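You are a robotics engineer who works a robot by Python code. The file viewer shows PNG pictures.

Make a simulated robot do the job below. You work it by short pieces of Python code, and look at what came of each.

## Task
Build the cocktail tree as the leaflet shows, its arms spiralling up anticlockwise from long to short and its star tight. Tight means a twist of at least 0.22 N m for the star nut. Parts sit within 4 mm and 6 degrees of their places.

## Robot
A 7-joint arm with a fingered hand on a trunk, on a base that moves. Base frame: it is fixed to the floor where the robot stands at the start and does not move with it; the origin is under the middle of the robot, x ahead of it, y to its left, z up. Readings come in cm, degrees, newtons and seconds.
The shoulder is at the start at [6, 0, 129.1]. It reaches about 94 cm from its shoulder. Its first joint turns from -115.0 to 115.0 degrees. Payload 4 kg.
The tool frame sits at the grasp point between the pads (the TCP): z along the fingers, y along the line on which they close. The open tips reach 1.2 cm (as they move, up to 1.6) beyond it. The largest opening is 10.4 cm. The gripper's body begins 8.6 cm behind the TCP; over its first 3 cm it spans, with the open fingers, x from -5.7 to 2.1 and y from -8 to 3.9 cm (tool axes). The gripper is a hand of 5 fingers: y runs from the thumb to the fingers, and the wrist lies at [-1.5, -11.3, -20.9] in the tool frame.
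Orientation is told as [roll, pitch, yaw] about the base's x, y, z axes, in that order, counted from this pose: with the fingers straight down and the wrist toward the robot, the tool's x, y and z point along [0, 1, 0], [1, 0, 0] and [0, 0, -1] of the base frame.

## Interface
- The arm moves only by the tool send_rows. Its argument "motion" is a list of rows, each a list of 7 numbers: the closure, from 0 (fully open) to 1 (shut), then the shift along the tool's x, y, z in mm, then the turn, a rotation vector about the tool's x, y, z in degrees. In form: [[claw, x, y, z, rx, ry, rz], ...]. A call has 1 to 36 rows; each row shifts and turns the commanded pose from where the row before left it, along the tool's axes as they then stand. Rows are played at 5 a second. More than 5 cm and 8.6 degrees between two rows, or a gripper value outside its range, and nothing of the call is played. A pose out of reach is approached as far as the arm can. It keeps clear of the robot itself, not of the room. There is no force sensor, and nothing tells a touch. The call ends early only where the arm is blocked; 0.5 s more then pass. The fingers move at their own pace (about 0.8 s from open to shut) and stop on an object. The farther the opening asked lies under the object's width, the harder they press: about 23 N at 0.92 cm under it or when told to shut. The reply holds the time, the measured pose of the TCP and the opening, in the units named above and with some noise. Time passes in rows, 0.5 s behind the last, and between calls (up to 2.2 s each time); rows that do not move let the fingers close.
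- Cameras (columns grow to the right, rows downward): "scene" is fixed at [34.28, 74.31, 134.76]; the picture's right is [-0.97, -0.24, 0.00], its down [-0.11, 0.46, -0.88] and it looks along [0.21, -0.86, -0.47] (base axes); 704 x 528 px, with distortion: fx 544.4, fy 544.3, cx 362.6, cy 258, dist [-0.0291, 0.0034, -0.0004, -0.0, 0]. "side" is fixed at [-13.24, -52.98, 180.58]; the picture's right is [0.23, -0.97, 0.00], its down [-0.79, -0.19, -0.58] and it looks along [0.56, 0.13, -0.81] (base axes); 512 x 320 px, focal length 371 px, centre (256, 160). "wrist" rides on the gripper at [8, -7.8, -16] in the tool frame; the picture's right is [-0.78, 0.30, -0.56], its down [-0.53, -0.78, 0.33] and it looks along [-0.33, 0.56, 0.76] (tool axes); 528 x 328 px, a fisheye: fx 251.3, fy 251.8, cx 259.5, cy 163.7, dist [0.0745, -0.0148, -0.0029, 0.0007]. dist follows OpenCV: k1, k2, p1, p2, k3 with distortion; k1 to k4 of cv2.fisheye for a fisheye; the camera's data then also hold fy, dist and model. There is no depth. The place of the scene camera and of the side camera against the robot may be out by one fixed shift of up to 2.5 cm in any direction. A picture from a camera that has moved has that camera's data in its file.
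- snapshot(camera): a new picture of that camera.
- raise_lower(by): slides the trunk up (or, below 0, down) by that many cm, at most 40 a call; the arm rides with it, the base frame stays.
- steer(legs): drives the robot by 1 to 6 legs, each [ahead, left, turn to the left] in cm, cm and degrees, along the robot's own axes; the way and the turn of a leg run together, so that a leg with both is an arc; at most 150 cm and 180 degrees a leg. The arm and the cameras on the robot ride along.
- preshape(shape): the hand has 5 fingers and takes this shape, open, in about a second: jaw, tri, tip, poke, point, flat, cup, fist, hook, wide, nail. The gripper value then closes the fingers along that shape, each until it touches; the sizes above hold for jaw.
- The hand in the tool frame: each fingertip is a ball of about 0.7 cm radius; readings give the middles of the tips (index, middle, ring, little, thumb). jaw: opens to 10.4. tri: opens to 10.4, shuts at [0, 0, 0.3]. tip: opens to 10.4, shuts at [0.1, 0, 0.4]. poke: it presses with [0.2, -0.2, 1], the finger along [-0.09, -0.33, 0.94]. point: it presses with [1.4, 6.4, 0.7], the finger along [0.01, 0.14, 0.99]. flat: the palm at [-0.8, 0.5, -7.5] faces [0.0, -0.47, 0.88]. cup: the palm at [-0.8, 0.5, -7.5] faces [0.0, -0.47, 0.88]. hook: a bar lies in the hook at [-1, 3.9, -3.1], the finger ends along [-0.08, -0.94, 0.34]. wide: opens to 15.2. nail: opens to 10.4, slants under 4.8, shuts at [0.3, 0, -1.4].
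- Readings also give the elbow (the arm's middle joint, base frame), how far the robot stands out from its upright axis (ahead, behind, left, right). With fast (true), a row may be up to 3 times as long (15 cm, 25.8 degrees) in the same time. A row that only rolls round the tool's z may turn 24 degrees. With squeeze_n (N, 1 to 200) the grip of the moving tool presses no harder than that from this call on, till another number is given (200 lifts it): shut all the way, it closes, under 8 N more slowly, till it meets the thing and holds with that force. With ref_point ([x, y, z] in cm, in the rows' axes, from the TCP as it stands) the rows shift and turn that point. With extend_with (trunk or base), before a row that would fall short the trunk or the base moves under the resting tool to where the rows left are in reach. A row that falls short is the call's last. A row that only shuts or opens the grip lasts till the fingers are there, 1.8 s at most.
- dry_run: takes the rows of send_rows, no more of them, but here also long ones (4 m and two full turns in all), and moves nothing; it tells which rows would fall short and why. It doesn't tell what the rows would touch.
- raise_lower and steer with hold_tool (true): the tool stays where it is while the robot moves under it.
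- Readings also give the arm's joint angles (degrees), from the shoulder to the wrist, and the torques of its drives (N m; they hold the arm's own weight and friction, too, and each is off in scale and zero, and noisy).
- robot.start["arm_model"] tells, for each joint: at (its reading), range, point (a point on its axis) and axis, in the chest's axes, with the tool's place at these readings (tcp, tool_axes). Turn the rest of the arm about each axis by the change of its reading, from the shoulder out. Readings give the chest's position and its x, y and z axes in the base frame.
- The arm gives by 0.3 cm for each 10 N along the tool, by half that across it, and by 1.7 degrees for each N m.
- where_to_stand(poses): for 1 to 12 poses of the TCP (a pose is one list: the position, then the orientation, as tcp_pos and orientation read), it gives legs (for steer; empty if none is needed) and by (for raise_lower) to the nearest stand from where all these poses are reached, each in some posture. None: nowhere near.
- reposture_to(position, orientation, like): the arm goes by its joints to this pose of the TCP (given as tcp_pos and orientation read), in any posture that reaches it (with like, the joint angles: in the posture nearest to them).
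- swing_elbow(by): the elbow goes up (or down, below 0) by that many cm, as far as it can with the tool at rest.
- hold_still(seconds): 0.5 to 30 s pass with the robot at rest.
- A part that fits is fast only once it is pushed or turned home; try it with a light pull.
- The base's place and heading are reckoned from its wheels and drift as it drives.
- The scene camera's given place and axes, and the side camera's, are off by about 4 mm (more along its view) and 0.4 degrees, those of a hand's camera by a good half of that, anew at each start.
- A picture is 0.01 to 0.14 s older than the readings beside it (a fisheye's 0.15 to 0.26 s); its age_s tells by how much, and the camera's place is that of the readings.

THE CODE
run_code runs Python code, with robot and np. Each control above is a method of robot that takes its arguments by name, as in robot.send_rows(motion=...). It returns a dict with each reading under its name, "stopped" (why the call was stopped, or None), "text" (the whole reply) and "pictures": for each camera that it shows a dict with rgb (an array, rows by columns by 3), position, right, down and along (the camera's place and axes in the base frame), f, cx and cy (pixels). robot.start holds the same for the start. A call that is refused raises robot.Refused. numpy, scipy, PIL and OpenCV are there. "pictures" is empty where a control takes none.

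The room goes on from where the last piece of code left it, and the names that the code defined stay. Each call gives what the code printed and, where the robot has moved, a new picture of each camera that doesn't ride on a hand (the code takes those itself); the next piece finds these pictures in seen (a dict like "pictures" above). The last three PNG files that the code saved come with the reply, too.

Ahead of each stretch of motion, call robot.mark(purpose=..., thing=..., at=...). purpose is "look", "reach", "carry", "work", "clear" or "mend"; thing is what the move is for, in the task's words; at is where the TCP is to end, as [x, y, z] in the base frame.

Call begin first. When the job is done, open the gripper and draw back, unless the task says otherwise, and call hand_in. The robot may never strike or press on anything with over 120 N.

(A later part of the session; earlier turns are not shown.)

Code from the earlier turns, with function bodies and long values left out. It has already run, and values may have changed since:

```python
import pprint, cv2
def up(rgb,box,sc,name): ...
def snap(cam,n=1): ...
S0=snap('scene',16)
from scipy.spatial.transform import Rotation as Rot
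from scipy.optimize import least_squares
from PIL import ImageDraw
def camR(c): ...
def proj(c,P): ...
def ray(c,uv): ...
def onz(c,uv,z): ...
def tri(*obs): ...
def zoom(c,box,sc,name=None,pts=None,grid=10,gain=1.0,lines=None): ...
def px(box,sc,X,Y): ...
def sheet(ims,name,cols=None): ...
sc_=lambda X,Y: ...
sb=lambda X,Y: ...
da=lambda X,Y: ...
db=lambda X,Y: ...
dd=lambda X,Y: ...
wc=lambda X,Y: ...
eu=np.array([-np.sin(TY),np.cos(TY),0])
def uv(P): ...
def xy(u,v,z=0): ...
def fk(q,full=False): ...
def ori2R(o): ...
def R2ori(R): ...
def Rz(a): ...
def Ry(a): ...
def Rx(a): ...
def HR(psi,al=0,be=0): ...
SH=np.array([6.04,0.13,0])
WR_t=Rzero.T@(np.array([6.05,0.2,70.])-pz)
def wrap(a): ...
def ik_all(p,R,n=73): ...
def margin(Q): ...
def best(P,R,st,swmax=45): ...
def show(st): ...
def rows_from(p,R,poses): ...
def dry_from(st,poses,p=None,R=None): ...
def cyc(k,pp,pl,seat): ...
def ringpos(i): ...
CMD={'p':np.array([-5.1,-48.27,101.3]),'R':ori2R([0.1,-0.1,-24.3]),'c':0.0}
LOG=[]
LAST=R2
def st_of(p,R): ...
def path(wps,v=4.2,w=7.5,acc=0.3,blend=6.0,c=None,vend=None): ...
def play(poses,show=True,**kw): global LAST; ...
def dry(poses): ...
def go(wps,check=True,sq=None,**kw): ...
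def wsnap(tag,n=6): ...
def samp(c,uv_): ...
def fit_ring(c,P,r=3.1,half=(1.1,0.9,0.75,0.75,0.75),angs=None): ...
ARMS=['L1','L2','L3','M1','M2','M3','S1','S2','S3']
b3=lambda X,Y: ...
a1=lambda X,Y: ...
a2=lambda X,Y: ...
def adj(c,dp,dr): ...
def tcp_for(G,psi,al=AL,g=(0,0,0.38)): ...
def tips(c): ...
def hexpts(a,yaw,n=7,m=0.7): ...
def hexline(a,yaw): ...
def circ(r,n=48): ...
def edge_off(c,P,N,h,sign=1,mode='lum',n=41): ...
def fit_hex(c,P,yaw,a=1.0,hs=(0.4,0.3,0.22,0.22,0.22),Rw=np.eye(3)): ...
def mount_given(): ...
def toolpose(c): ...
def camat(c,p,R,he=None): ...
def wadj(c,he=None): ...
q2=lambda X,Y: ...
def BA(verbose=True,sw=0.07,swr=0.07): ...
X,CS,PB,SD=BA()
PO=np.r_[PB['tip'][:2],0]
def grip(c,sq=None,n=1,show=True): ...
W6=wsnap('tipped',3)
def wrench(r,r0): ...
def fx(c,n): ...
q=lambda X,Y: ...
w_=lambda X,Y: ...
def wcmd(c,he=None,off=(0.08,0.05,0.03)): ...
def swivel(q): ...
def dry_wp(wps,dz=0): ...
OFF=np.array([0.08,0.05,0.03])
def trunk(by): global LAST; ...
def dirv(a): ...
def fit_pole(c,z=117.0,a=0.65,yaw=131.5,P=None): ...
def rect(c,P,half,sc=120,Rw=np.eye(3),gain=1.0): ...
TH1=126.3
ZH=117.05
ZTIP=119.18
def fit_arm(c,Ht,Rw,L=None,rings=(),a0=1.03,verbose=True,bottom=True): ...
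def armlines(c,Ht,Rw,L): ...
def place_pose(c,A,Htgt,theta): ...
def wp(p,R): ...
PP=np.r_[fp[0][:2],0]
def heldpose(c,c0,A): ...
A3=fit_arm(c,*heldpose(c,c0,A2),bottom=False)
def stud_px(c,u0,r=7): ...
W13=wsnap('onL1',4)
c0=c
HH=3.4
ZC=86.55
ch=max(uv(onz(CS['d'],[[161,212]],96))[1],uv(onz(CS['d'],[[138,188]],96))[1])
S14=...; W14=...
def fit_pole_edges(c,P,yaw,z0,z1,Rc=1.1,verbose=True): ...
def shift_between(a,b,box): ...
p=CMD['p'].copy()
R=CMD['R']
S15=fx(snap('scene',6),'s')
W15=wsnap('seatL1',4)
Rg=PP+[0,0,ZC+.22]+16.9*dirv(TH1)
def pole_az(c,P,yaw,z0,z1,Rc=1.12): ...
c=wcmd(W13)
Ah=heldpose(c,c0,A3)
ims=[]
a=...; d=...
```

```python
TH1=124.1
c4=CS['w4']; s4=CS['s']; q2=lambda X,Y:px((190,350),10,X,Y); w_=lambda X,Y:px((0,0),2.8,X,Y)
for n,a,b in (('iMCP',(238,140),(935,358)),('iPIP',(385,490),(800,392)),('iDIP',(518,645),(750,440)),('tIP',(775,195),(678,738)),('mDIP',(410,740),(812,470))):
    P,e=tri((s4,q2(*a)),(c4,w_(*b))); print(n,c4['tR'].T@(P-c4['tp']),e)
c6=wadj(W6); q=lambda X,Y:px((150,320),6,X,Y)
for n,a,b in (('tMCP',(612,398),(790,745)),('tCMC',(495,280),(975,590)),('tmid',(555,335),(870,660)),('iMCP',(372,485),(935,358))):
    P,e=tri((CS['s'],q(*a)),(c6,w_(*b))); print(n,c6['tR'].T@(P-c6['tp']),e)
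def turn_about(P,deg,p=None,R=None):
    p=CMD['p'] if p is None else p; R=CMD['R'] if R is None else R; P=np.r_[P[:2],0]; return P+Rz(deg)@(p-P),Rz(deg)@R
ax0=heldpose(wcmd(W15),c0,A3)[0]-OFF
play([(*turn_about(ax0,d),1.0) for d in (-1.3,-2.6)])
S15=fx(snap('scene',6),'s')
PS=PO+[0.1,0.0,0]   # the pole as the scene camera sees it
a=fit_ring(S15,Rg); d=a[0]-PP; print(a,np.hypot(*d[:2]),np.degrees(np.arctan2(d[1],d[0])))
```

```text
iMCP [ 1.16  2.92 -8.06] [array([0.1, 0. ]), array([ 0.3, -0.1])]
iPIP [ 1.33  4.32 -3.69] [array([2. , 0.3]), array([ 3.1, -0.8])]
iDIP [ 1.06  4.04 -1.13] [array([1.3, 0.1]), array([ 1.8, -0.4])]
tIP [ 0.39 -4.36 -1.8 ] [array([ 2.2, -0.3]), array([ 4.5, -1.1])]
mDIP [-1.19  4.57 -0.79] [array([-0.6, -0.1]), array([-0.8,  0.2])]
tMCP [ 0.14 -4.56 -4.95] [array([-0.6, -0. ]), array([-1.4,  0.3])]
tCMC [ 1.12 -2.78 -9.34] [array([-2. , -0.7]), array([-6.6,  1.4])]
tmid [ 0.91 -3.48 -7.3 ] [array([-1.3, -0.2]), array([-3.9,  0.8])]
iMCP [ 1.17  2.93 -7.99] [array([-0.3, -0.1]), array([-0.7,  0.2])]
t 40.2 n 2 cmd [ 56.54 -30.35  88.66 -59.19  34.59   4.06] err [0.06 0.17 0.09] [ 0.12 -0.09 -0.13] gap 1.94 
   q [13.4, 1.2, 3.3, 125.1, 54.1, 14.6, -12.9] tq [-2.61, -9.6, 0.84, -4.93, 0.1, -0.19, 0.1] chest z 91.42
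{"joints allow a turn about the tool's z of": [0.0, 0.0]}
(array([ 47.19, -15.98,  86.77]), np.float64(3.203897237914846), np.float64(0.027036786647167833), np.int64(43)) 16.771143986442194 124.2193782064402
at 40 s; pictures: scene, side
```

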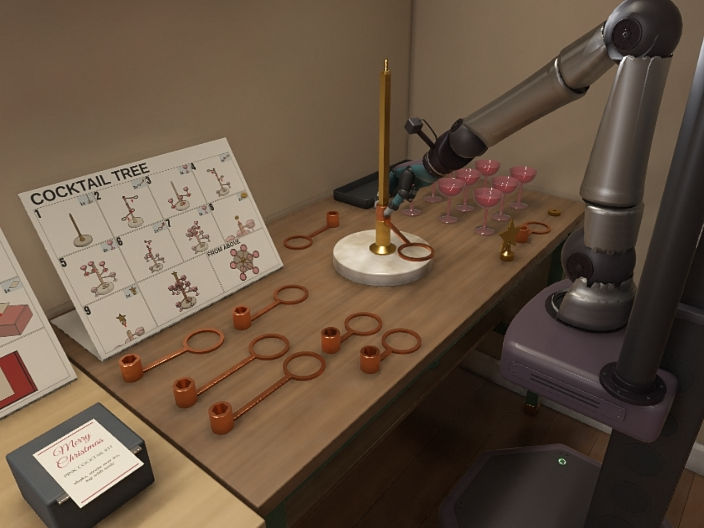

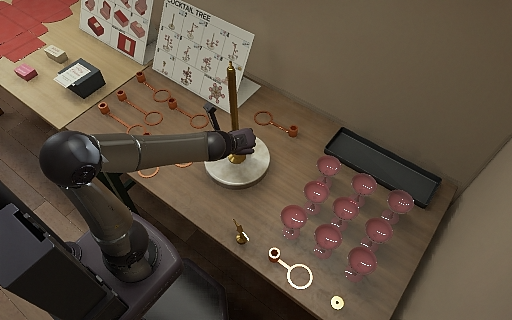

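```python
PP=np.array([56.63,-29.88,0]); ZT=76.08
def seg(a,b,r0,r1=None,n=4):
    r1=r0 if r1 is None else r1; return [np.r_[np.array(a)*(1-t)+np.array(b)*t,r0*(1-t)+r1*t] for t in np.linspace(0,1,n)]
def hand_spheres(c):
    yt=5.85-5.2*c; S=[]; N=[]
    def add(n,L): S.extend(L); N.extend([n]*len(L))
    for n,x,xm in (('index',.86,1.15),('middle',-.86,-.9)):
        M=(xm,2.9,-8.05); Pp=(x+.1,2.9+.55*(yt-.8),-3.6); D=(x,.85*yt+1.1,-1.1); T=(x,yt,.4)
        add(n,seg(M,Pp,1.2,1.05)+seg(Pp,D,1.0,.85,3)+seg(D,T,.85,.72,3))
    add('ring',seg((-2.8,2.9,-8),(-2.8,1.5,-3.2),1.15,1.0)+seg((-2.8,1.5,-3.2),(-2.6,-.7,-3.4),1.0,.85,3)+seg((-2.6,-.7,-3.4),(-2.5,-.7,-5.2),.85,.7,2))
    add('little',seg((-4.7,2.3,-8.3),(-4.5,1,-4.2),1.1,.95)+seg((-4.5,1,-4.2),(-3.7,-.8,-4.6),.95,.8,3))
    T=(0,-yt-.1,.3); I=(.1,-yt-.8,-1.8); M=(.1,-(.55*yt+2.6),-4.9)
    add('thumb',seg(T,I,.78,1.0,3)+seg(I,M,1.0,1.2)+seg(M,(.4,-3.8,-7.3),1.3,1.8,3)+seg((.4,-3.8,-7.3),(.6,-3,-9.3),1.8,1.6,2))
    for x in (.55,-1.7,-4.05): add('palm',seg((x,-5,-12.5),(x,2.1,-8.7),1.75,1.75,6))
    add('wrist',seg((-1.5,-6.3,-14.2),WR_t,3.5,4.0,4)); add('cam',seg((8.4,-8.4,-16.9),(8.4,-8.4,-16.9),2.4,n=1)+seg((8.4,-8.4,-16.9),(0,-9,-18),1.0,n=6))
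    return np.array(S),np.array(N)
def arm_pts(H,yaw,L):   # H: hub bottom centre
    d=dirv(yaw); S=seg(H+[0,0,.8],H+[0,0,2.6],1.6,n=3); S=[s for s in S]
    S+=seg(H+d*2+[0,0,.22],H+d*(L-3.2)+[0,0,.22],.45,n=int(L*1.5)); S+=[np.r_[H+d*L+q+[0,0,.22],.36] for q in circ(3.15,36)[:-1]]
    return np.array(S)
def glass_pts(Rim):
    S=[np.r_[Rim+q-[0,0,.15],.18] for q in circ(3.4,40)[:-1]]+[np.r_[Rim+q-[0,0,1.3],.2] for q in circ(3.1,24)[:-1]]+[np.r_[Rim+q-[0,0,2.5],.2] for q in circ(2.3,16)[:-1]]
    S+=seg(Rim-[0,0,3.5],Rim-[0,0,9.7],.35,n=8)+[np.r_[Rim+q-[0,0,9.9],.18] for q in circ(2.3,24)[:-1]]
    return np.array(S)
LEN={'L':16.9,'M':12.9,'S':8.9}
YAW={k:np.degrees(np.arctan2(*(PB[k+'r']-PB[k+'h'])[1::-1])) for k in ARMS}
OBS={'pole':np.array(seg(PP+[0,0,80],PP+[0,0,116.2],1.16,n=50)+seg(PP+[0,0,117],PP+[0,0,118.85],.35,n=5))}
for k in ARMS: OBS[k]=arm_pts(np.r_[PB[k+'h'][:2],ZT],YAW[k],LEN[k[0]])
GL=[k for k in PB if k[0]=='g']
for k in GL: OBS[k]=glass_pts(np.r_[PB[k][:2],86.25])
OBS['L1']=arm_pts(PP+[0,0,ZC],TH1,16.9)
OBS['base']=np.array([np.r_[PP+q+[0,0,78.2],1.5] for r in (3,6,9) for q in circ(r,int(r*5))])
lf=[tri((CS['s'],a),(CS['d'],b))[0] for a,b in ((px((10,130),5,1080,37),dd(681,122)),(px((10,130),5,1368,682),dd(594,396)),(px((10,130),5,465,1158),dd(323,241)))]
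OBS['leaflet']=np.array([np.r_[lf[1]+s*(lf[2]-lf[1])+t*(lf[0]-lf[1]),.3] for s in np.linspace(0,2.05,70) for t in np.linspace(0,1,24)])
OBS['star']=np.array([np.r_[PB['startip'][:2],77.5,1.7],np.r_[PB['startip'][:2],82.5,3.8]])
OBS['cap']=np.array([np.r_[PB['cap'][:2],76,1.6]])
OBS['box']=np.array([np.r_[xy(u_,v_,z_),.5] for u_ in (66,70) for v_ in np.arange(-20,0,1.5) for z_ in (78,80,82)])
HELD=None
def chest():
    return np.array([10.42,-10.0,121+(-LAST['trunk travel left (down, up)'][0]-79.1)])
def predict_q(poses,q=None,ch=None):
    q=np.array(LAST['joint angles'] if q is None else q,float); ch=chest() if ch is None else ch; Rb=Rz(-24.3); out=[]
    for P,R,_ in poses:
        Q,E=ik_all(Rb.T@(P-ch),Rb.T@R,91)
        if not len(Q): out.append(None); continue
        Q2=Q.copy(); Q2[:,4]=wrap(Q[:,4]+180); Q2[:,5]*=-1; Q2[:,6]=wrap(Q[:,6]+180); QQ=np.vstack([Q,Q2])
        cost=((QQ-q)**2).sum(1)+30*np.maximum(12-margin(QQ),0)**2*0.02; i=cost.argmin(); q=QQ[i]; j=i%91
        out.append((q,E[[max(j-10,0),j,min(j+10,90)]]@Rb.T+ch,-90+2*j))
    return out
def clear(poses,skip=(),held_skip=(),q=None,ch=None,lim=3.0,quiet=False,cw=None):
    pq=predict_q(poses,q,ch); ch=chest() if ch is None else ch; sh=ch+Rz(-24.3)@SH; res={}
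    for i,((P,R,c_),o) in enumerate(zip(poses,pq)):
        S,N=hand_spheres(c_ if cw is None else cw); S=np.column_stack([S[:,:3]@R.T+P,S[:,3]]); N=list(N); w=P+R@WR_t
        if o is not None:
            A=[]
            for E in o[1]: A+=seg(w,E,4,5.2,10)+seg(E,sh,5.2,5.2,8)
            S=np.vstack([S,A]); N+=['ARM']*len(A)
        if HELD is not None: S=np.vstack([S,np.column_stack([HELD[:,:3]@R.T+P,HELD[:,3]])]); N+=['held']*len(HELD)
        N=np.array(N); U=uv(S[:,:3]); ds={'table':np.where((U[:,1]>-26-S[:,3]),U[:,2]-ZT-S[:,3],99),'wallR':U[:,0]+63-S[:,3],'wallB':36.5-U[:,1]-S[:,3]}
        for k,Ob in OBS.items():
            if k in skip: continue
            ds[k]=(np.linalg.norm(S[:,None,:3]-Ob[None,:,:3],axis=2)-Ob[None,:,3]).min(1)-S[:,3]
        if HELD is not None:
            m=np.isin(N,['ARM']); Hh=S[N=='held']; d=np.full(len(S),99.)
            d[m]=(np.linalg.norm(S[m][:,None,:3]-Hh[None,:,:3],axis=2)-Hh[None,:,3]).min(1)-S[m][:,3] if m.any() else 99; ds['self']=d
        for k,d in ds.items():
            for grp,m in (('held',N=='held'),('robot',N!='held')):
                if not m.any() or (grp=='held' and k in held_skip): continue
                j=np.where(m)[0][d[m].argmin()]
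                if d[j]<res.get((k,grp),(99,))[0]: res[(k,grp)]=(round(float(d[j]),2),str(N[j]),i)
    if not quiet:
        print('clearance:',{k[0]+('*' if k[1]=='held' else ''):v for k,v in sorted(res.items(),key=lambda kv:kv[1][0]) if v[0]<lim},'of',len(poses))
        ok=[o for o in pq if o is not None]; Qs=np.array([o[0] for o in ok]); print('  q end',Qs[-1].round(),'min margin',margin(Qs).min().round(),'min|q6|',abs(Qs[:,5]).min().round(),'max step',abs(np.diff(Qs,axis=0)).max().round() if len(Qs)>1 else 0,'unreach',len(pq)-len(ok))
    return res
def plan_pick(k,psi,h=4.3): return tcp_for(np.r_[PB[k+'h'][:2],ZT+1.95],psi)-OFF+[0,0,h]
p=CMD['p'].copy(); s0=st_of(p,CMD['R']); Tp=plan_pick('L2',50)
ps=path([(p+5.5*dirv(-149)+[0,0,3.5],-57,35),(xy(-2,-12,98),-25,35),(xy(22,-13,98),25,35),(Tp+[0,0,6],50,35),(Tp,50,35)],blend=[3,6,10,6],c=0.36); clear(ps,lim=4); print(dry(ps))
```

```text
clearance: {'L1': (1.22, 'thumb', 0), 'pole': (1.93, 'thumb', 0), 'L2': (2.7, 'middle', 24), 'L3': (2.75, 'little', 24)} of 25
  q end [-70.  60. -53.  67.  96.  80. -54.] min margin 13.0 min|q6| 16.0 max step 102.0 unreach 0
every row is in reach
at 40 s; pictures: scene, side
```

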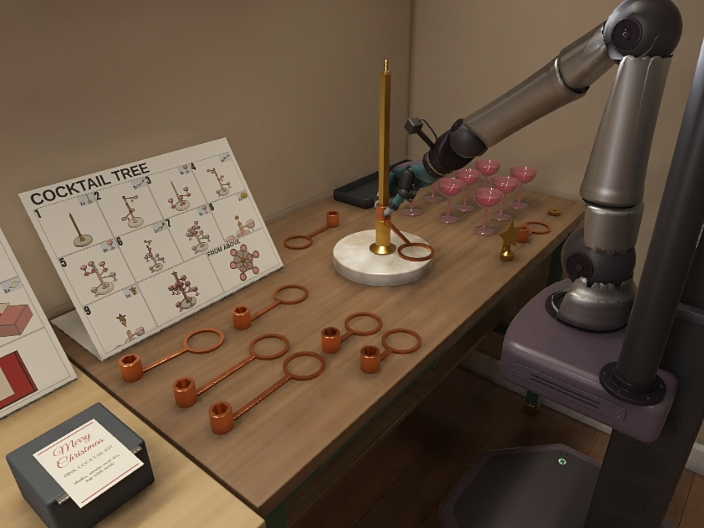

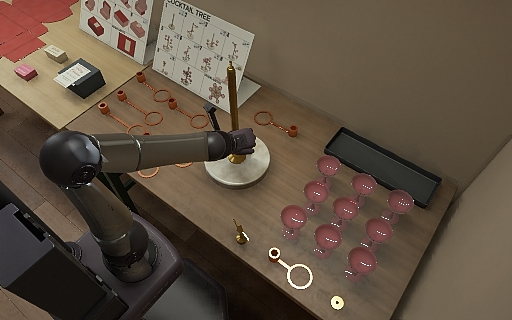

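```python
def predict_q(poses,q=None,ch=None):
    q=np.array(LAST['joint angles'] if q is None else q,float); ch=chest() if ch is None else ch; Rb=Rz(-24.3); out=[]; sw=np.linspace(-90,90,91)
    for P,R,_ in poses:
        Q,E=ik_all(Rb.T@(P-ch),Rb.T@R,91)
        if not len(Q): out.append(None); continue
        Q2=Q.copy(); Q2[:,4]=wrap(Q[:,4]+180); Q2[:,5]*=-1; Q2[:,6]=wrap(Q[:,6]+180); QQ=np.vstack([Q,Q2])
        Q3=QQ.copy(); Q3[:,0]=wrap(QQ[:,0]+180); Q3[:,1]*=-1; Q3[:,2]=wrap(QQ[:,2]+180); QQ=np.vstack([QQ,Q3])
        cost=((QQ-q)**2).sum(1)+0.6*np.maximum(12-margin(QQ),0)**2+0.02*np.tile(sw,4)**2; i=cost.argmin(); q=QQ[i]; j=i%91
        out.append((q,E[[max(j-10,0),j,min(j+10,90)]]@Rb.T+ch,-90+2*j))
    return out
Tp=plan_pick('L2',62,4.0)
ps=path([(p+5.5*dirv(-149)+[0,0,3.5],-57,35),(xy(-2,-11,98),-25,35),(xy(22,-12,98),28,35),(Tp+[0,0,6],62,35),(Tp,62,35)],blend=[3,6,10,6],c=0.36); clear(ps,lim=4); t=dry(ps); print(t)
if t.startswith('every'):
    robot.mark(purpose='clear',thing='first long arm',at=(p+5.5*dirv(-149)+[0,0,3.5]).round(1).tolist())
    grip(0.36)
    robot.mark(purpose='reach',thing='second long arm',at=(Tp-[0,0,4]).round(1).tolist())
    play(ps)
    W=wsnap('preL2',3); c=wcmd(W); f=fit_hex(c,PB['L2h'],YAW['L2']); print(f,PB['L2h'])
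    S=fx(snap('scene',4),'s'); a=fit_ring(S,PP+[0,0,ZC+.22]+16.9*dirv(TH1)); d=a[0]-PP; print(a,np.hypot(*d[:2]),np.degrees(np.arctan2(d[1],d[0])))
    zoom(c,(180,120,380,300),3,'a.png',lines=[proj(c,f[0]+hexline(f[2],f[1]))])
```

```text
clearance: {'L1': (1.23, 'thumb', 0), 'pole': (1.94, 'thumb', 0), 'L3': (2.39, 'little', 24), 'L2': (2.53, 'middle', 24)} of 25
  q end [-44.  56.  -0.  55.  53.  69. -51.] min margin 7.0 min|q6| 16.0 max step 10.0 unreach 0
every row is in reach
t 41.8 n 1 cmd [ 56.54 -30.35  88.66 -59.19  34.59   4.06] err [ 0.07  0.1  -0.08] [ 0.12 -0.09 -0.13] gap 6.6 
   q [13.4, 1.3, 3.3, 125.1, 54.7, 14.5, -13.5] tq [-1.85, -9.58, 0.49, -5.34, 0.28, -0.48, 0.12] chest z 91.42
{"joints allow a turn about the tool's z of": [0.0, 0.0]}
t 47.3 n 25 cmd [67.74 24.47 82.31 62.   35.    0.  ] err [ 0.14  0.16 -0.13] [-0.12  0.41 -0.1 ] gap 6.6 
   q [-33.3, 57.9, 23.3, 54.6, 32.3, 63.1, -42.9] tq [-2.69, -28.87, 2.99, -6.27, 1.11, -0.06, 0.06] chest z 91.4
{"joints allow a turn about the tool's z of": [110.0, -40.0]}
(array([67.49, 24.6 , 79.51]), np.float64(-113.63806741746315), np.float64(1.0153910505774704), np.float64(0.00799724511417067)) [67.63 24.62 79.51]
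(array([ 47.04, -15.43,  86.77]), np.float64(3.2100789589272942), np.float64(0.026457792833626523), np.int64(40)) 17.339592998185196 123.58502723214856
at 47 s; pictures: scene, side, a.png
```

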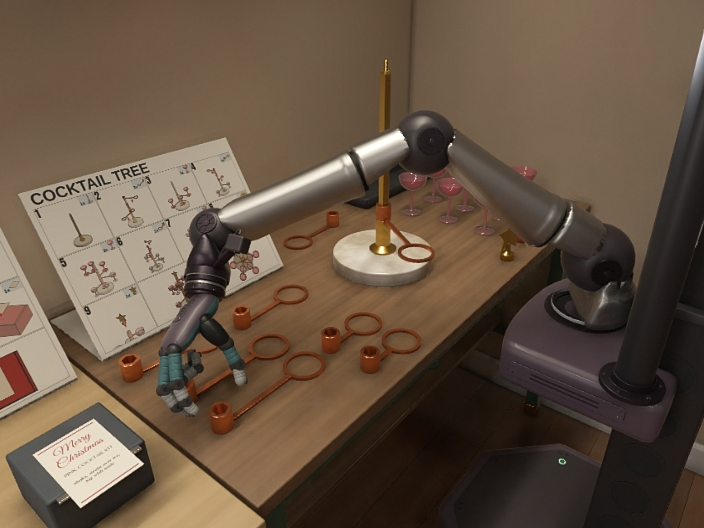

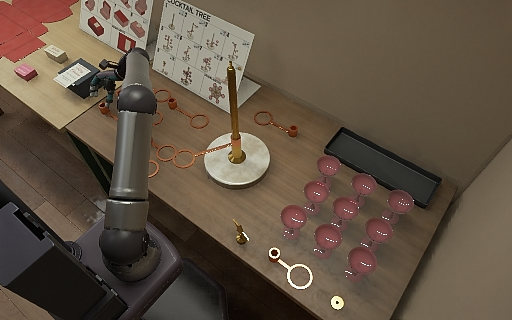

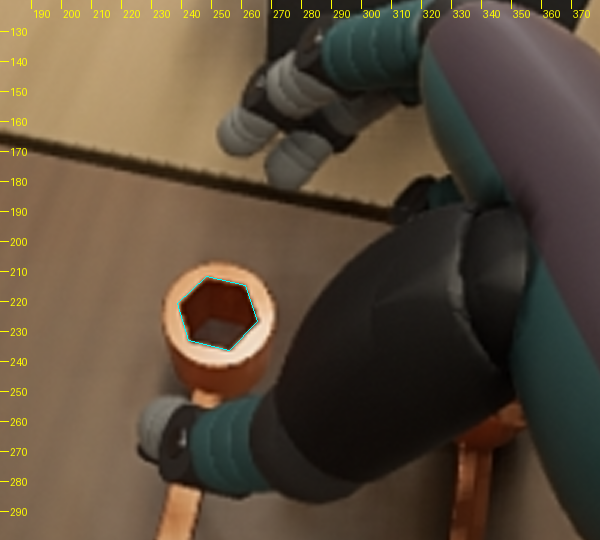

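```python
def descend_grip(k,f,psi,sq=None,al=35):
    T=tcp_for(np.r_[f[0][:2],ZT+1.95],psi,al)-OFF
    ps=path([(T+[0,0,2],psi,al),(T,psi,al)],v=1.8,blend=1,acc=0.45); r=clear(ps,lim=2)
    if min(v[0] for v in r.values())<0.35: raise RuntimeError('tight')
    play(ps); W=wsnap('at'+k,2); c=wcmd(W); f2=fit_hex(c,f[0],f[1])
    if f2[3]>0.03 or np.linalg.norm(f2[0][:2]-f[0][:2])>0.4:
        zoom(c,(180,120,380,300),3,'a.png',lines=[proj(c,f2[0]+hexline(f2[2],f2[1]))]); print(f2); raise RuntimeError('hub moved')
    grip(1.0,sq); W=wsnap('grip'+k,3); c=wcmd(W); f3=fit_hex(c,f2[0],f2[1]); print(f2,f3,LAST['fingertips'])
    A=fit_arm(c,f3[0],Rz(f3[1]))
    global HELD
    Hs=arm_pts(A[0]-[0,0,HH],f3[1],LEN[k[0]]); HELD=np.column_stack([(Hs[:,:3]-c['tp'])@c['tR'],Hs[:,3]]); OBS.pop(k,None)
    zoom(c,(200,150,320,290),4,'a.png',lines=armlines(c,*A,LEN[k[0]]))
    return c,A
cg,Ag=descend_grip('L2',f,62)
```

```text
clearance: {'L3': (-0.48, 'little', 4), 'L2': (0.6, 'thumb', 4), 'table': (0.69, 'middle', 4)} of 5
  q end [-33.  61.  23.  57.  33.  60. -47.] min margin 53.0 min|q6| 60.0 max step 1.0 unreach 0
Traceback (most recent call last):
  File "code42", line 15, in <module>
    cg,Ag=descend_grip('L2',f,62)
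          ~~~~~~~~~~~~^^^^^^^^^^^
  File "code42", line 5, in descend_grip
    if min(v[0] for v in r.values())<0.35: raise RuntimeError('tight')
                                           ^^^^^^^^^^^^^^^^^^^^^^^^^^^
RuntimeError: tight
at 47 s; pictures: none, as the robot has not moved
```

```python
def arm_pts(H,yaw,L):   # H: hub bottom centre
    d=dirv(yaw); S=[np.r_[H+q+[0,0,z],.5] for z in (.5,1.3,2.1,2.9) for q in circ(1.1,14)[:-1]]
    S+=seg(H+d*2+[0,0,.22],H+d*(L-3.2)+[0,0,.22],.45,n=int(L*1.5)); S+=[np.r_[H+d*L+q+[0,0,.22],.36] for q in circ(3.15,36)[:-1]]
    return np.array(S)
for k in ARMS[1:]: OBS[k]=arm_pts(np.r_[PB[k+'h'][:2],ZT],YAW[k],LEN[k[0]])
OBS['L1']=arm_pts(PP+[0,0,ZC],TH1,16.9)
def scan_psi(k,rng_,al=35):
    o={}
    for psi in rng_:
        r=clear([(plan_pick(k,psi,0),HR(psi,al),.36)],quiet=True); b=min((v[0],kk[0],v[1]) for kk,v in r.items() if kk[0] not in(k,'table')); o[psi]=b
    print(k,o)
scan_psi('L2',range(30,91,10))
cg,Ag=descend_grip('L2',f,80)
```

```text
L2 {30: (1.32, 'L3', 'ring'), 40: (0.37, 'L3', 'little'), 50: (-0.25, 'L3', 'little'), 60: (-0.52, 'L3', 'little'), 70: (-0.05, 'L3', 'little'), 80: (0.44, 'L3', 'little'), 90: (0.88, 'L3', 'little')}
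clearance: {'L3': (0.52, 'little', 5), 'table': (0.69, 'middle', 5), 'L2': (0.73, 'thumb', 5)} of 6
  q end [-39.  72.  21.  34.  29.  82. -51.] min margin 32.0 min|q6| 65.0 max step 7.0 unreach 0
t 49.8 n 6 cmd [67.63 24.51 78.31 80.   35.    0.  ] err [-0.06  0.19 -0.05] [-0.16  0.23 -0.2 ] gap 6.6 
   q [-38.1, 71.7, 23.9, 33.8, 26.4, 81.6, -50.3] tq [-1.31, -33.17, 2.96, -5.14, 1.27, 0.02, 0.06] chest z 91.4
{"joints allow a turn about the tool's z of": [120.0, -10.0]}
t 52.2 n 1 cmd [67.63 24.51 78.31 80.   35.    0.  ] err [-0.03  0.2  -0.07] [-0.21 -0.06 -0.2 ] gap 2.26 
   q [-38.1, 71.7, 23.9, 33.8, 26.4, 81.5, -50.3] tq [-2.03, -34.17, 3.24, -5.47, 1.59, 0.11, 0.11] chest z 91.4
{"joints allow a turn about the tool's z of": [120.0, -10.0]}
(array([67.45, 24.55, 79.51]), np.float64(-112.66631947871188), np.float64(1.032817248938142), np.float64(0.008186800469104805)) (array([67.63, 24.37, 79.51]), np.float64(-113.28586057181474), np.float64(1.0290096577856458), np.float64(0.008238590900563933)) [[0.98, 1.68, 0.39], [-0.73, 1.66, 0.48], [-2.55, -0.67, -6.18], [-3.56, -0.66, -6.85], [0.02, -2.16, 0.28]]
hub top [67.64 24.37 79.51] yaw,droop,roll [-113.14    0.36   -0.84] da -0.003 cost 5.1 n 59
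at 52 s; pictures: scene, side, a.png
```

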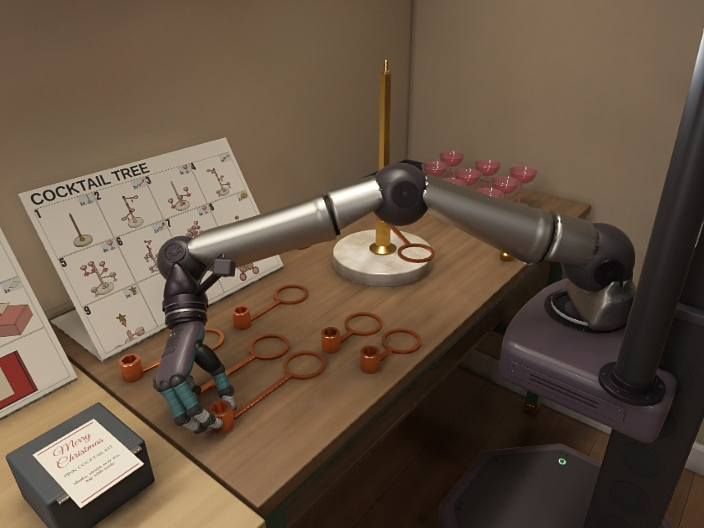

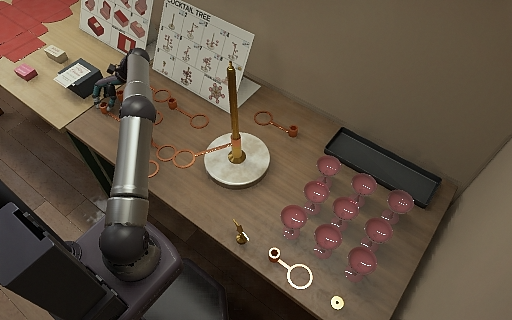

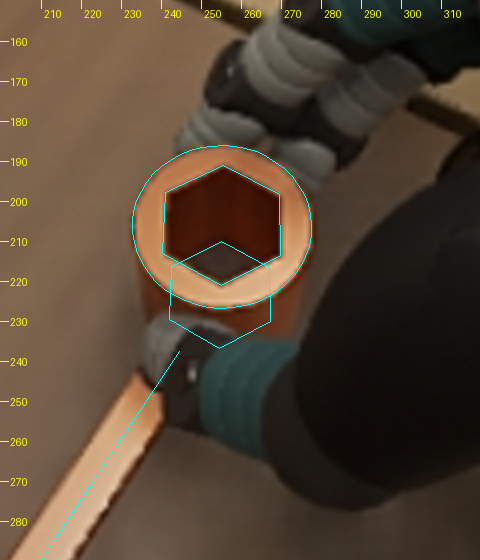

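```python
def theta(i): return TH1+60*i
def seat(i): return ZC+HH*i
def over_pole(cg,Ag,i,droop=3.0,gap=1.3):
    Ht,Rw=Ag; yaw=Rot.from_matrix(Rw).as_euler('ZYX',degrees=True)[0]
    Rd=Rz(yaw)@Ry(droop); Gc=Ht-[0,0,1.45]; A=(Gc+Rd@[0,0,1.45],Rd)
    return place_pose(cg,A,PP+[0,0,ZTIP+gap+HH],theta(i))
robot.mark(purpose='carry',thing='second long arm',at=[56.6,-30.0,92.2])
trunk(28)
pt,Rt=over_pole(cg,Ag,1); w1=wp(pt,Rt); print(w1)
p=CMD['p'].copy()
ps=path([(xy(28,-8,125),w1[1]+25,35),(w1[0]+[0,0,1.5]+3*eu,)+w1[1:],w1],blend=[16,2.5],acc=0.25); clear(ps,lim=4); t=dry(ps); print(t)
if t.startswith('every'):
    play(ps)
    W=wsnap('topL2',4); c=wcmd(W); A=fit_arm(c,*heldpose(c,cg,Ag)); S=fx(snap('scene',4),'s')
    sheet([zoom(c,(200,160,310,290),5,lines=armlines(c,*A,16.9)),zoom(S,(360,10,500,100),6,gain=1.3,lines=armlines(S,*A,16.9))],'a.png')
```

```text
t 56.4 trunk 28 cmd [ 67.63  24.51 106.31  80.    35.     0.  ] err [ 0.21  0.1  -0.22] [-0.08  0.12 -0.1 ] gap 2.12 
   q [-38.2, 71.4, 23.2, 34.0, 27.2, 81.6, -50.7] tq [-1.5, -33.54, 3.86, -6.17, 1.43, 0.27, 0.25] chest z 119.34 [-77.5, 21.5] None
(array([ 56.77, -29.81, 122.68]), np.float64(15.157076109151447), np.float64(35.62891240094138), np.float64(3.5950550258187666))
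clearance: {'pole*': (1.4, 'held', 18), 'pole': (2.02, 'middle', 18)} of 19
  q end [ 26.  26.   9.  84.  43.  82. -57.] min margin 33.0 min|q6| 68.0 max step 9.0 unreach 0
every row is in reach
t 61.4 n 19 cmd [ 56.77 -29.81 122.68  15.16  35.63   3.6 ] err [0.15 0.26 0.16] [-0.1   0.05  0.35] gap 2.05 
   q [24.8, 25.5, 7.5, 84.0, 43.6, 82.6, -57.1] tq [-2.22, -21.34, 1.37, -6.06, 1.45, 0.4, 0.19] chest z 119.48
{"joints allow a turn about the tool's z of": [140.0, -70.0]}
hub top [ 56.7  -29.93 123.89] yaw,droop,roll [-176.02   -1.18   -4.04] da -0.009 cost 7.3 n 62
at 61 s; pictures: scene, side, a.png
```

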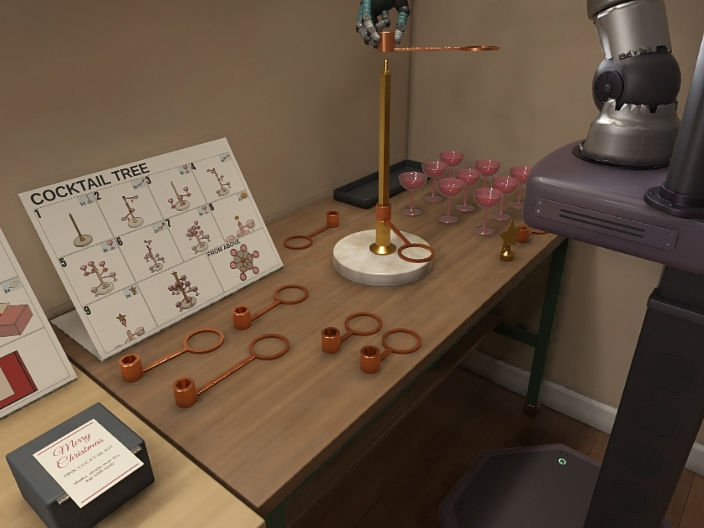

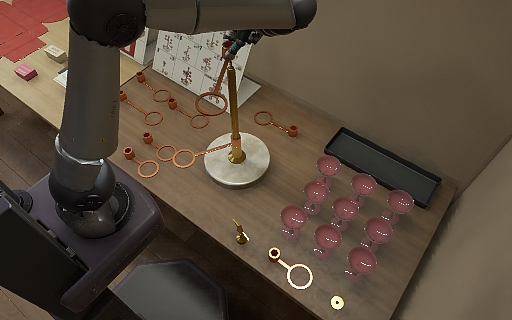

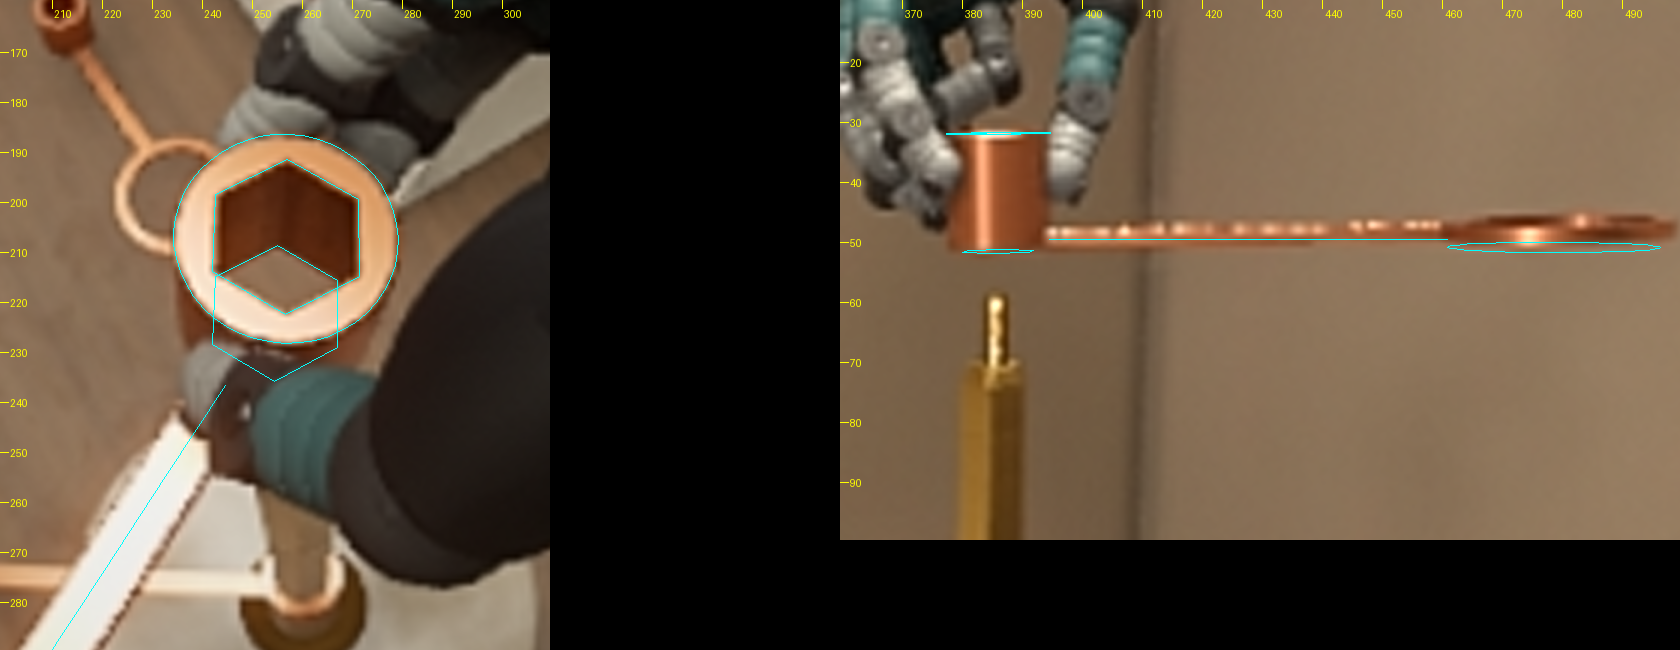

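```python
D=fx(snap('side',4),'d'); a=fit_ring(D,A[0]+A[1]@[16.9,0,-3.2]+[0,0,.5]); print(a)
A=fit_arm(c,*A,16.9,[(S,px((360,10),6,1558-840,227)+[0,0.5]),(D,proj(D,a[0])[0])])
def to_stud(c,A,i,tag,L):
    pa,Ra=place_pose(c,A,PP+[0,0,ZTIP+0.5+HH],theta(i)); pb,Rb=place_pose(c,A,PP+[0,0,ZH+0.4+HH],theta(i))
    go([wp(pa,Ra),wp(pb,Rb)],v=1.3,w=3,blend=0.5,acc=0.5)
    W=wsnap('in'+tag,4); c2=wcmd(W); A2=fit_arm(c2,*heldpose(c2,c,A),bottom=False); S=fx(snap('scene',4),'s')
    u=stud_px(c2,proj(c2,PP+[0,0,ZTIP])[0]); St=onz(c2,u,ZTIP); Hb=A2[0]-A2[1]@[0,0,HH]; corr=np.r_[St[:2]-Hb[:2],0]; print('stud',St,'corr',corr)
    sheet([zoom(c2,(222,178,282,238),9,lines=armlines(c2,*A2,L)[:1]+[proj(c2,St+circ(.33))]),zoom(S,(355,35,415,95),9,gain=1.3,lines=armlines(S,*A2,L))],'a.png')
    return c2,A2,corr
c2,A2,corr=to_stud(c,A,1,'L2',16.9)
```

```text
(array([ 39.41, -30.51, 121.54]), np.float64(3.2280987666247074), np.float64(0.06799972208562757), np.int64(59))
hub top [ 56.69 -29.94 123.93] yaw,droop,roll [-177.34   -1.77   -4.4 ] da -0.009 cost 13.9 n 65
t 62.8 n 5 cmd [ 56.75 -29.84 119.59  17.16  30.95   2.69] err [ 0.09  0.13 -0.09] [0.09 0.12 0.24] gap 2.05 
   q [22.8, 25.4, 5.7, 88.0, 43.5, 77.2, -63.5] tq [-2.43, -19.92, 1.19, -6.24, 1.43, 0.43, 0.1] chest z 119.49
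{"joints allow a turn about the tool's z of": [150.0, -80.0]}
hub top [ 56.65 -29.86 120.85] yaw,droop,roll [-175.57    0.08   -0.15] da -0.014 cost 3.0 n 45
stud [ 56.58 -30.17 119.18] corr [-0.07 -0.32  0.  ]
at 63 s; pictures: scene, side, a.png
```

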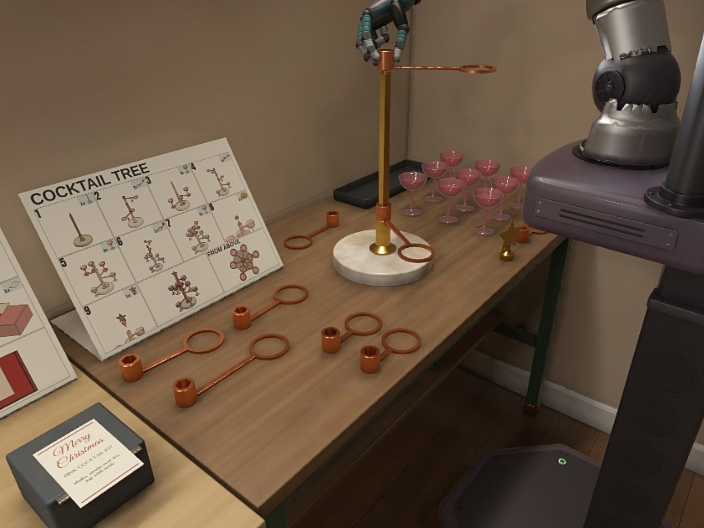

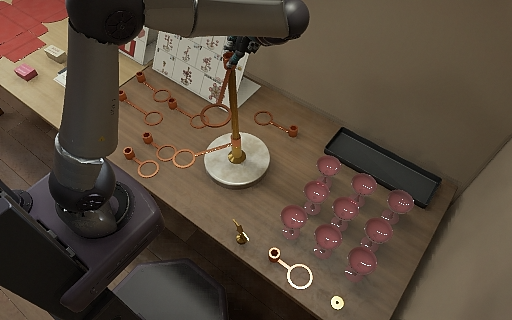

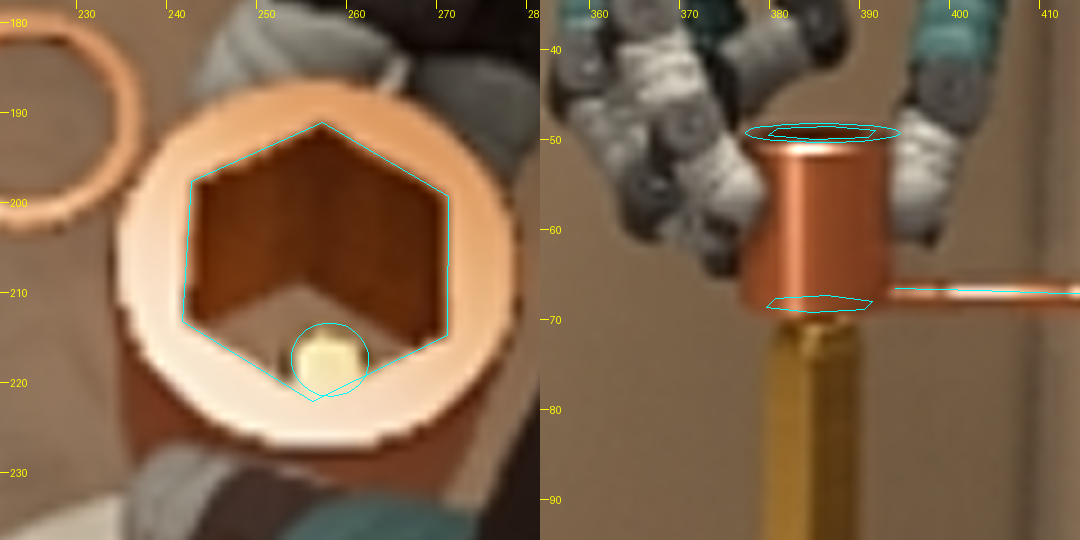

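```python
def engage(c2,A2,corr,tag,depth=4.4):
    p=CMD['p']+corr; R=CMD['R']
    dzs=[d for d in (0.05,0.4,0.9,1.5,2.2,3.0,3.8) if d<depth-0.2]+[depth]
    play([(p-[0,0,dz],R,1.0) for dz in dzs])
    W=wsnap('on'+tag,3); c3=wcmd(W); Ah=heldpose(c3,c2,A2); f=fit_hex(c3,Ah[0],Rot.from_matrix(Ah[1]).as_euler('ZYX',degrees=True)[0],hs=(.2,.15,.15))
    fp=fit_pole(c3,P=np.r_[f[0][:2],ZH],a=.7,yaw=TH1)
    print('hub',f,'slip',f[0]-Ah[0],'\npole top',fp)
    im=zoom(c3,(212,168,292,248),6); ok=np.linalg.norm(f[0]-Ah[0])<0.2 and abs(LOG[-1]['e'][2])<0.35 and fp[3]<0.03
    return c3,(np.r_[f[0][:2],Ah[0][2]],Ah[1]),f,fp,ok,im
def slide(c3,A3,i,tag,L,dyaw=0,press=0.12,v=3.2):
    dz=A3[0][2]-HH-seat(i)+press; p,R=turn_about(A3[0]-OFF,dyaw); a=wp(p-[0,0,dz-0.9],R)
    ps=path([a],v=v,acc=0.3) if dz>1.5 else []
    ps+=[(p-[0,0,dz-0.4],R,1.0),(p-[0,0,dz],R,1.0)]
    r=clear(ps,lim=1.5,held_skip=('pole',),cw=.75); t=dry(ps); print(t)
    if not t.startswith('every'): raise RuntimeError
    play(ps); print(LAST['fingertips'])
    W=wsnap('seat'+tag,3); c4=wcmd(W); S=fx(snap('scene',4),'s'); D=fx(snap('side',4),'d'); Rg=PP+[0,0,seat(i)+.22]+L*dirv(theta(i))
    for cc in (S,D):
        a=fit_ring(cc,Rg); d=a[0]-PP; print('ring',a,'r %.2f yaw err %.2f'%(np.hypot(*d[:2]),wrap(np.degrees(np.arctan2(d[1],d[0]))-theta(i))))
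    print('pole shift',shift_between(S0,S,(372,50,398,90)),shift_between(S0,S,(325,262,360,290)))
    u=proj(S,PP+[0,0,seat(i)])[0]
    return zoom(S,(u[0]-35,u[1]-40,u[0]+45,u[1]+40),6,gain=1.2),zoom(c4,(200,150,320,270),4)
c3,A3,f,fp,ok,im=engage(c2,A2,np.array([-0.12,-0.32,0]),'L2')
ims=[im]
if ok: ims+=slide(c3,A3,1,'L2',16.9,dyaw=float(np.clip(wrap(theta(1)-f[1]),-2,2)))
sheet(ims,'a.png')
```

```text
t 64.8 n 8 cmd [ 56.63 -30.16 115.19  17.16  30.95   2.69] err [0.22 0.16 0.01] [ 0.15 -0.07 -0.06] gap 2.04 
   q [23.4, 28.7, 6.0, 91.0, 44.2, 72.8, -68.1] tq [-0.14, -19.85, 0.52, -4.97, 0.32, 0.56, 0.06] chest z 119.49
{"joints allow a turn about the tool's z of": [160.0, -80.0]}
hub (array([ 56.56, -30.18, 116.45]), np.float64(-174.7176760116152), np.float64(1.0215088802493686), np.float64(0.01406682763283193)) slip [0.03 0.   0.  ] 
pole top (array([ 56.51, -30.17, 117.05]), np.float64(124.38377535460039), np.float64(0.7155151327165844), np.float64(0.0071604891506745465))
clearance: {'L1*': (-0.23, 'held', 12), 'pole': (0.1, 'index', 1), 'L1': (0.67, 'middle', 12)} of 13
  q end [ 23.  55.   5.  93.  54.  53. -92.] min margin 43.0 min|q6| 53.0 max step 4.0 unreach 0
every row is in reach
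t 67.8 n 13 cmd [ 56.63 -30.16  91.97  15.98  30.95   2.69] err [0.24 0.18 0.22] [-0.07 -0.03 -0.17] gap 2.03 
   q [25.3, 55.1, 8.5, 93.9, 51.3, 51.2, -90.7] tq [0.28, -23.68, 0.3, -2.91, -0.02, 0.34, 0.02] chest z 119.44
{"joints allow a turn about the tool's z of": [210.0, -130.0]}
[[0.86, 1.6, 0.3], [-0.79, 1.86, 0.35], [-2.51, -0.51, -6.49], [-3.69, -0.59, -7.13], [-0.08, -2.08, 0.16]]
ring (array([ 39.8 , -31.39,  90.17]), np.float64(3.1760473499773574), np.float64(0.023802761361200547), np.int64(16)) r 16.90 yaw err 1.02
ring (array([ 39.84, -31.01,  90.17]), np.float64(3.0512732230504134), np.float64(0.04769409643342282), np.int64(58)) r 16.83 yaw err -0.27
pole shift (array([ 0.  , -0.03], dtype=float32), 0.992) (array([-0.  ,  0.02], dtype=float32), 0.999)
at 68 s; pictures: scene, side, a.png
```

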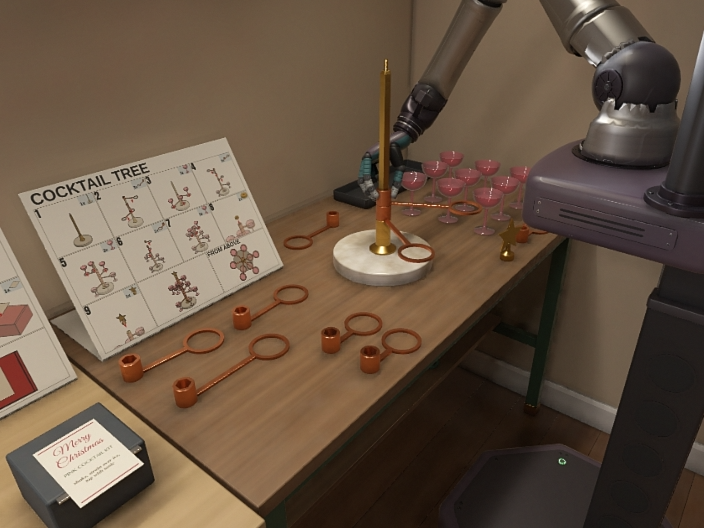

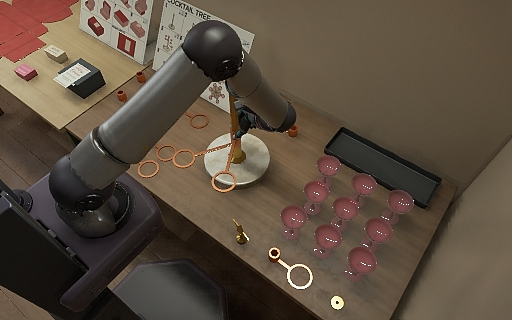

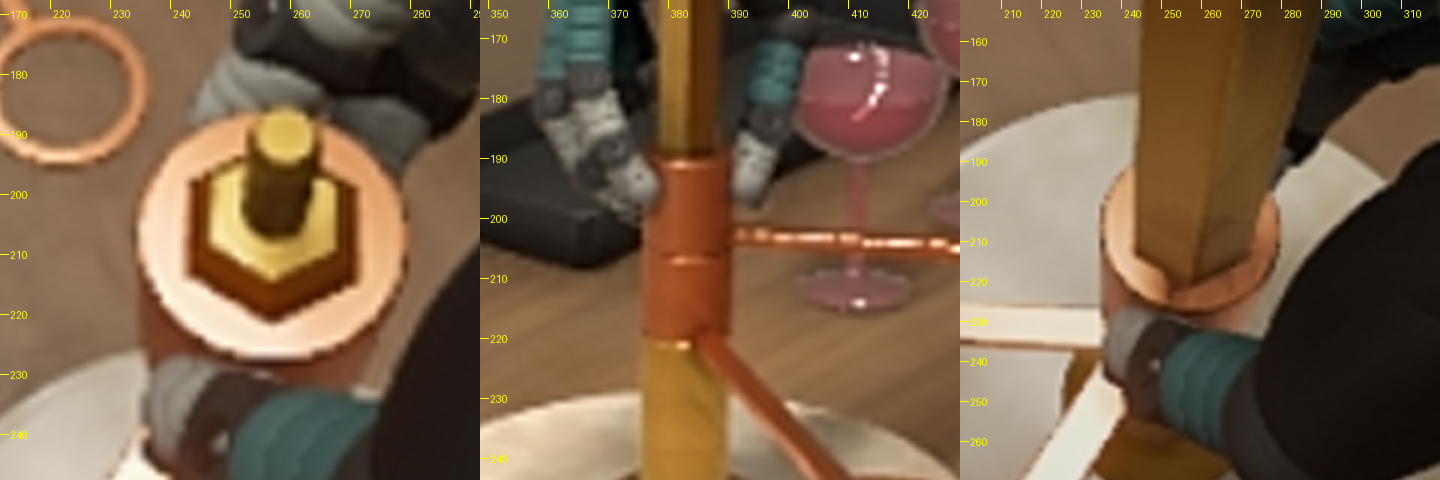

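```python
HELD=None; OBS['L2']=arm_pts(PP+[0,0,seat(1)],theta(1),16.9)
def release_and(ps,thing,nxt,at,c_=0.36):
    robot.mark(purpose='clear',thing=thing,at=np.round(ps[min(3,len(ps)-1)][0],1).tolist())
    grip(c_,show=False)
    robot.mark(purpose='reach',thing=nxt,at=np.round(at,1).tolist())
    play(ps)
def look_hub(k):
    W=wsnap('pre'+k,3); c=wcmd(W); f=fit_hex(c,PB[k+'h'],YAW[k]); print(f,PB[k+'h'],YAW[k])
    zoom(c,(180,120,380,300),3,'a.png',lines=[proj(c,f[0]+hexline(f[2],f[1]))]); return f
scan_psi('L3',range(20,61,10))
p=CMD['p'].copy(); Tp=plan_pick('L3',40,4.0)
ps=path([(p+6.5*dirv(-80)+[0,0,3],16,33),(xy(-6,-12,100),18,35),(xy(14,-13,99),25,35),(Tp+[0,0,7],40,35),(Tp,40,35)],blend=[3,6,10,6],c=0.36); r=clear(ps,lim=4); t=dry(ps); print(t)
if t.startswith('every') and min(v[0] for v in r.values())>0.8:
    release_and(ps,'second long arm','third long arm',Tp-[0,0,4]); f=look_hub('L3')
```

```text
L3 {20: (4.13, 'M1', 'middle'), 30: (4.32, 'M1', 'middle'), 40: (3.33, 'M1', 'little'), 50: (2.45, 'M1', 'little'), 60: (2.0, 'M1', 'little')}
clearance: {'pole': (0.93, 'index', 3), 'L2': (1.51, 'index', 0), 'L1': (2.36, 'middle', 0), 'L3': (2.58, 'middle', 23)} of 24
  q end [-34.  87.  13.  45.  53.  41. -59.] min margin 32.0 min|q6| 30.0 max step 11.0 unreach 0
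every row is in reach
{"joints allow a turn about the tool's z of": [210.0, -130.0]}
t 75.4 n 24 cmd [75.37 21.14 82.31 40.   35.    0.  ] err [0.09 0.16 0.02] [ 0.08  0.06 -0.  ] gap 6.46 
   q [-33.7, 86.7, 14.4, 45.3, 52.0, 40.7, -58.6] tq [-1.34, -33.36, 2.66, -4.02, 0.88, 0.16, 0.06] chest z 119.41
{"joints allow a turn about the tool's z of": [90.0, -30.0]}
(array([75.29, 21.06, 79.5 ]), np.float64(-113.97339800930362), np.float64(0.9962494604801063), np.float64(0.01098452918598024)) [75.31 21.36 79.5 ] -113.52420251800685
at 75 s; pictures: scene, side, a.png
```

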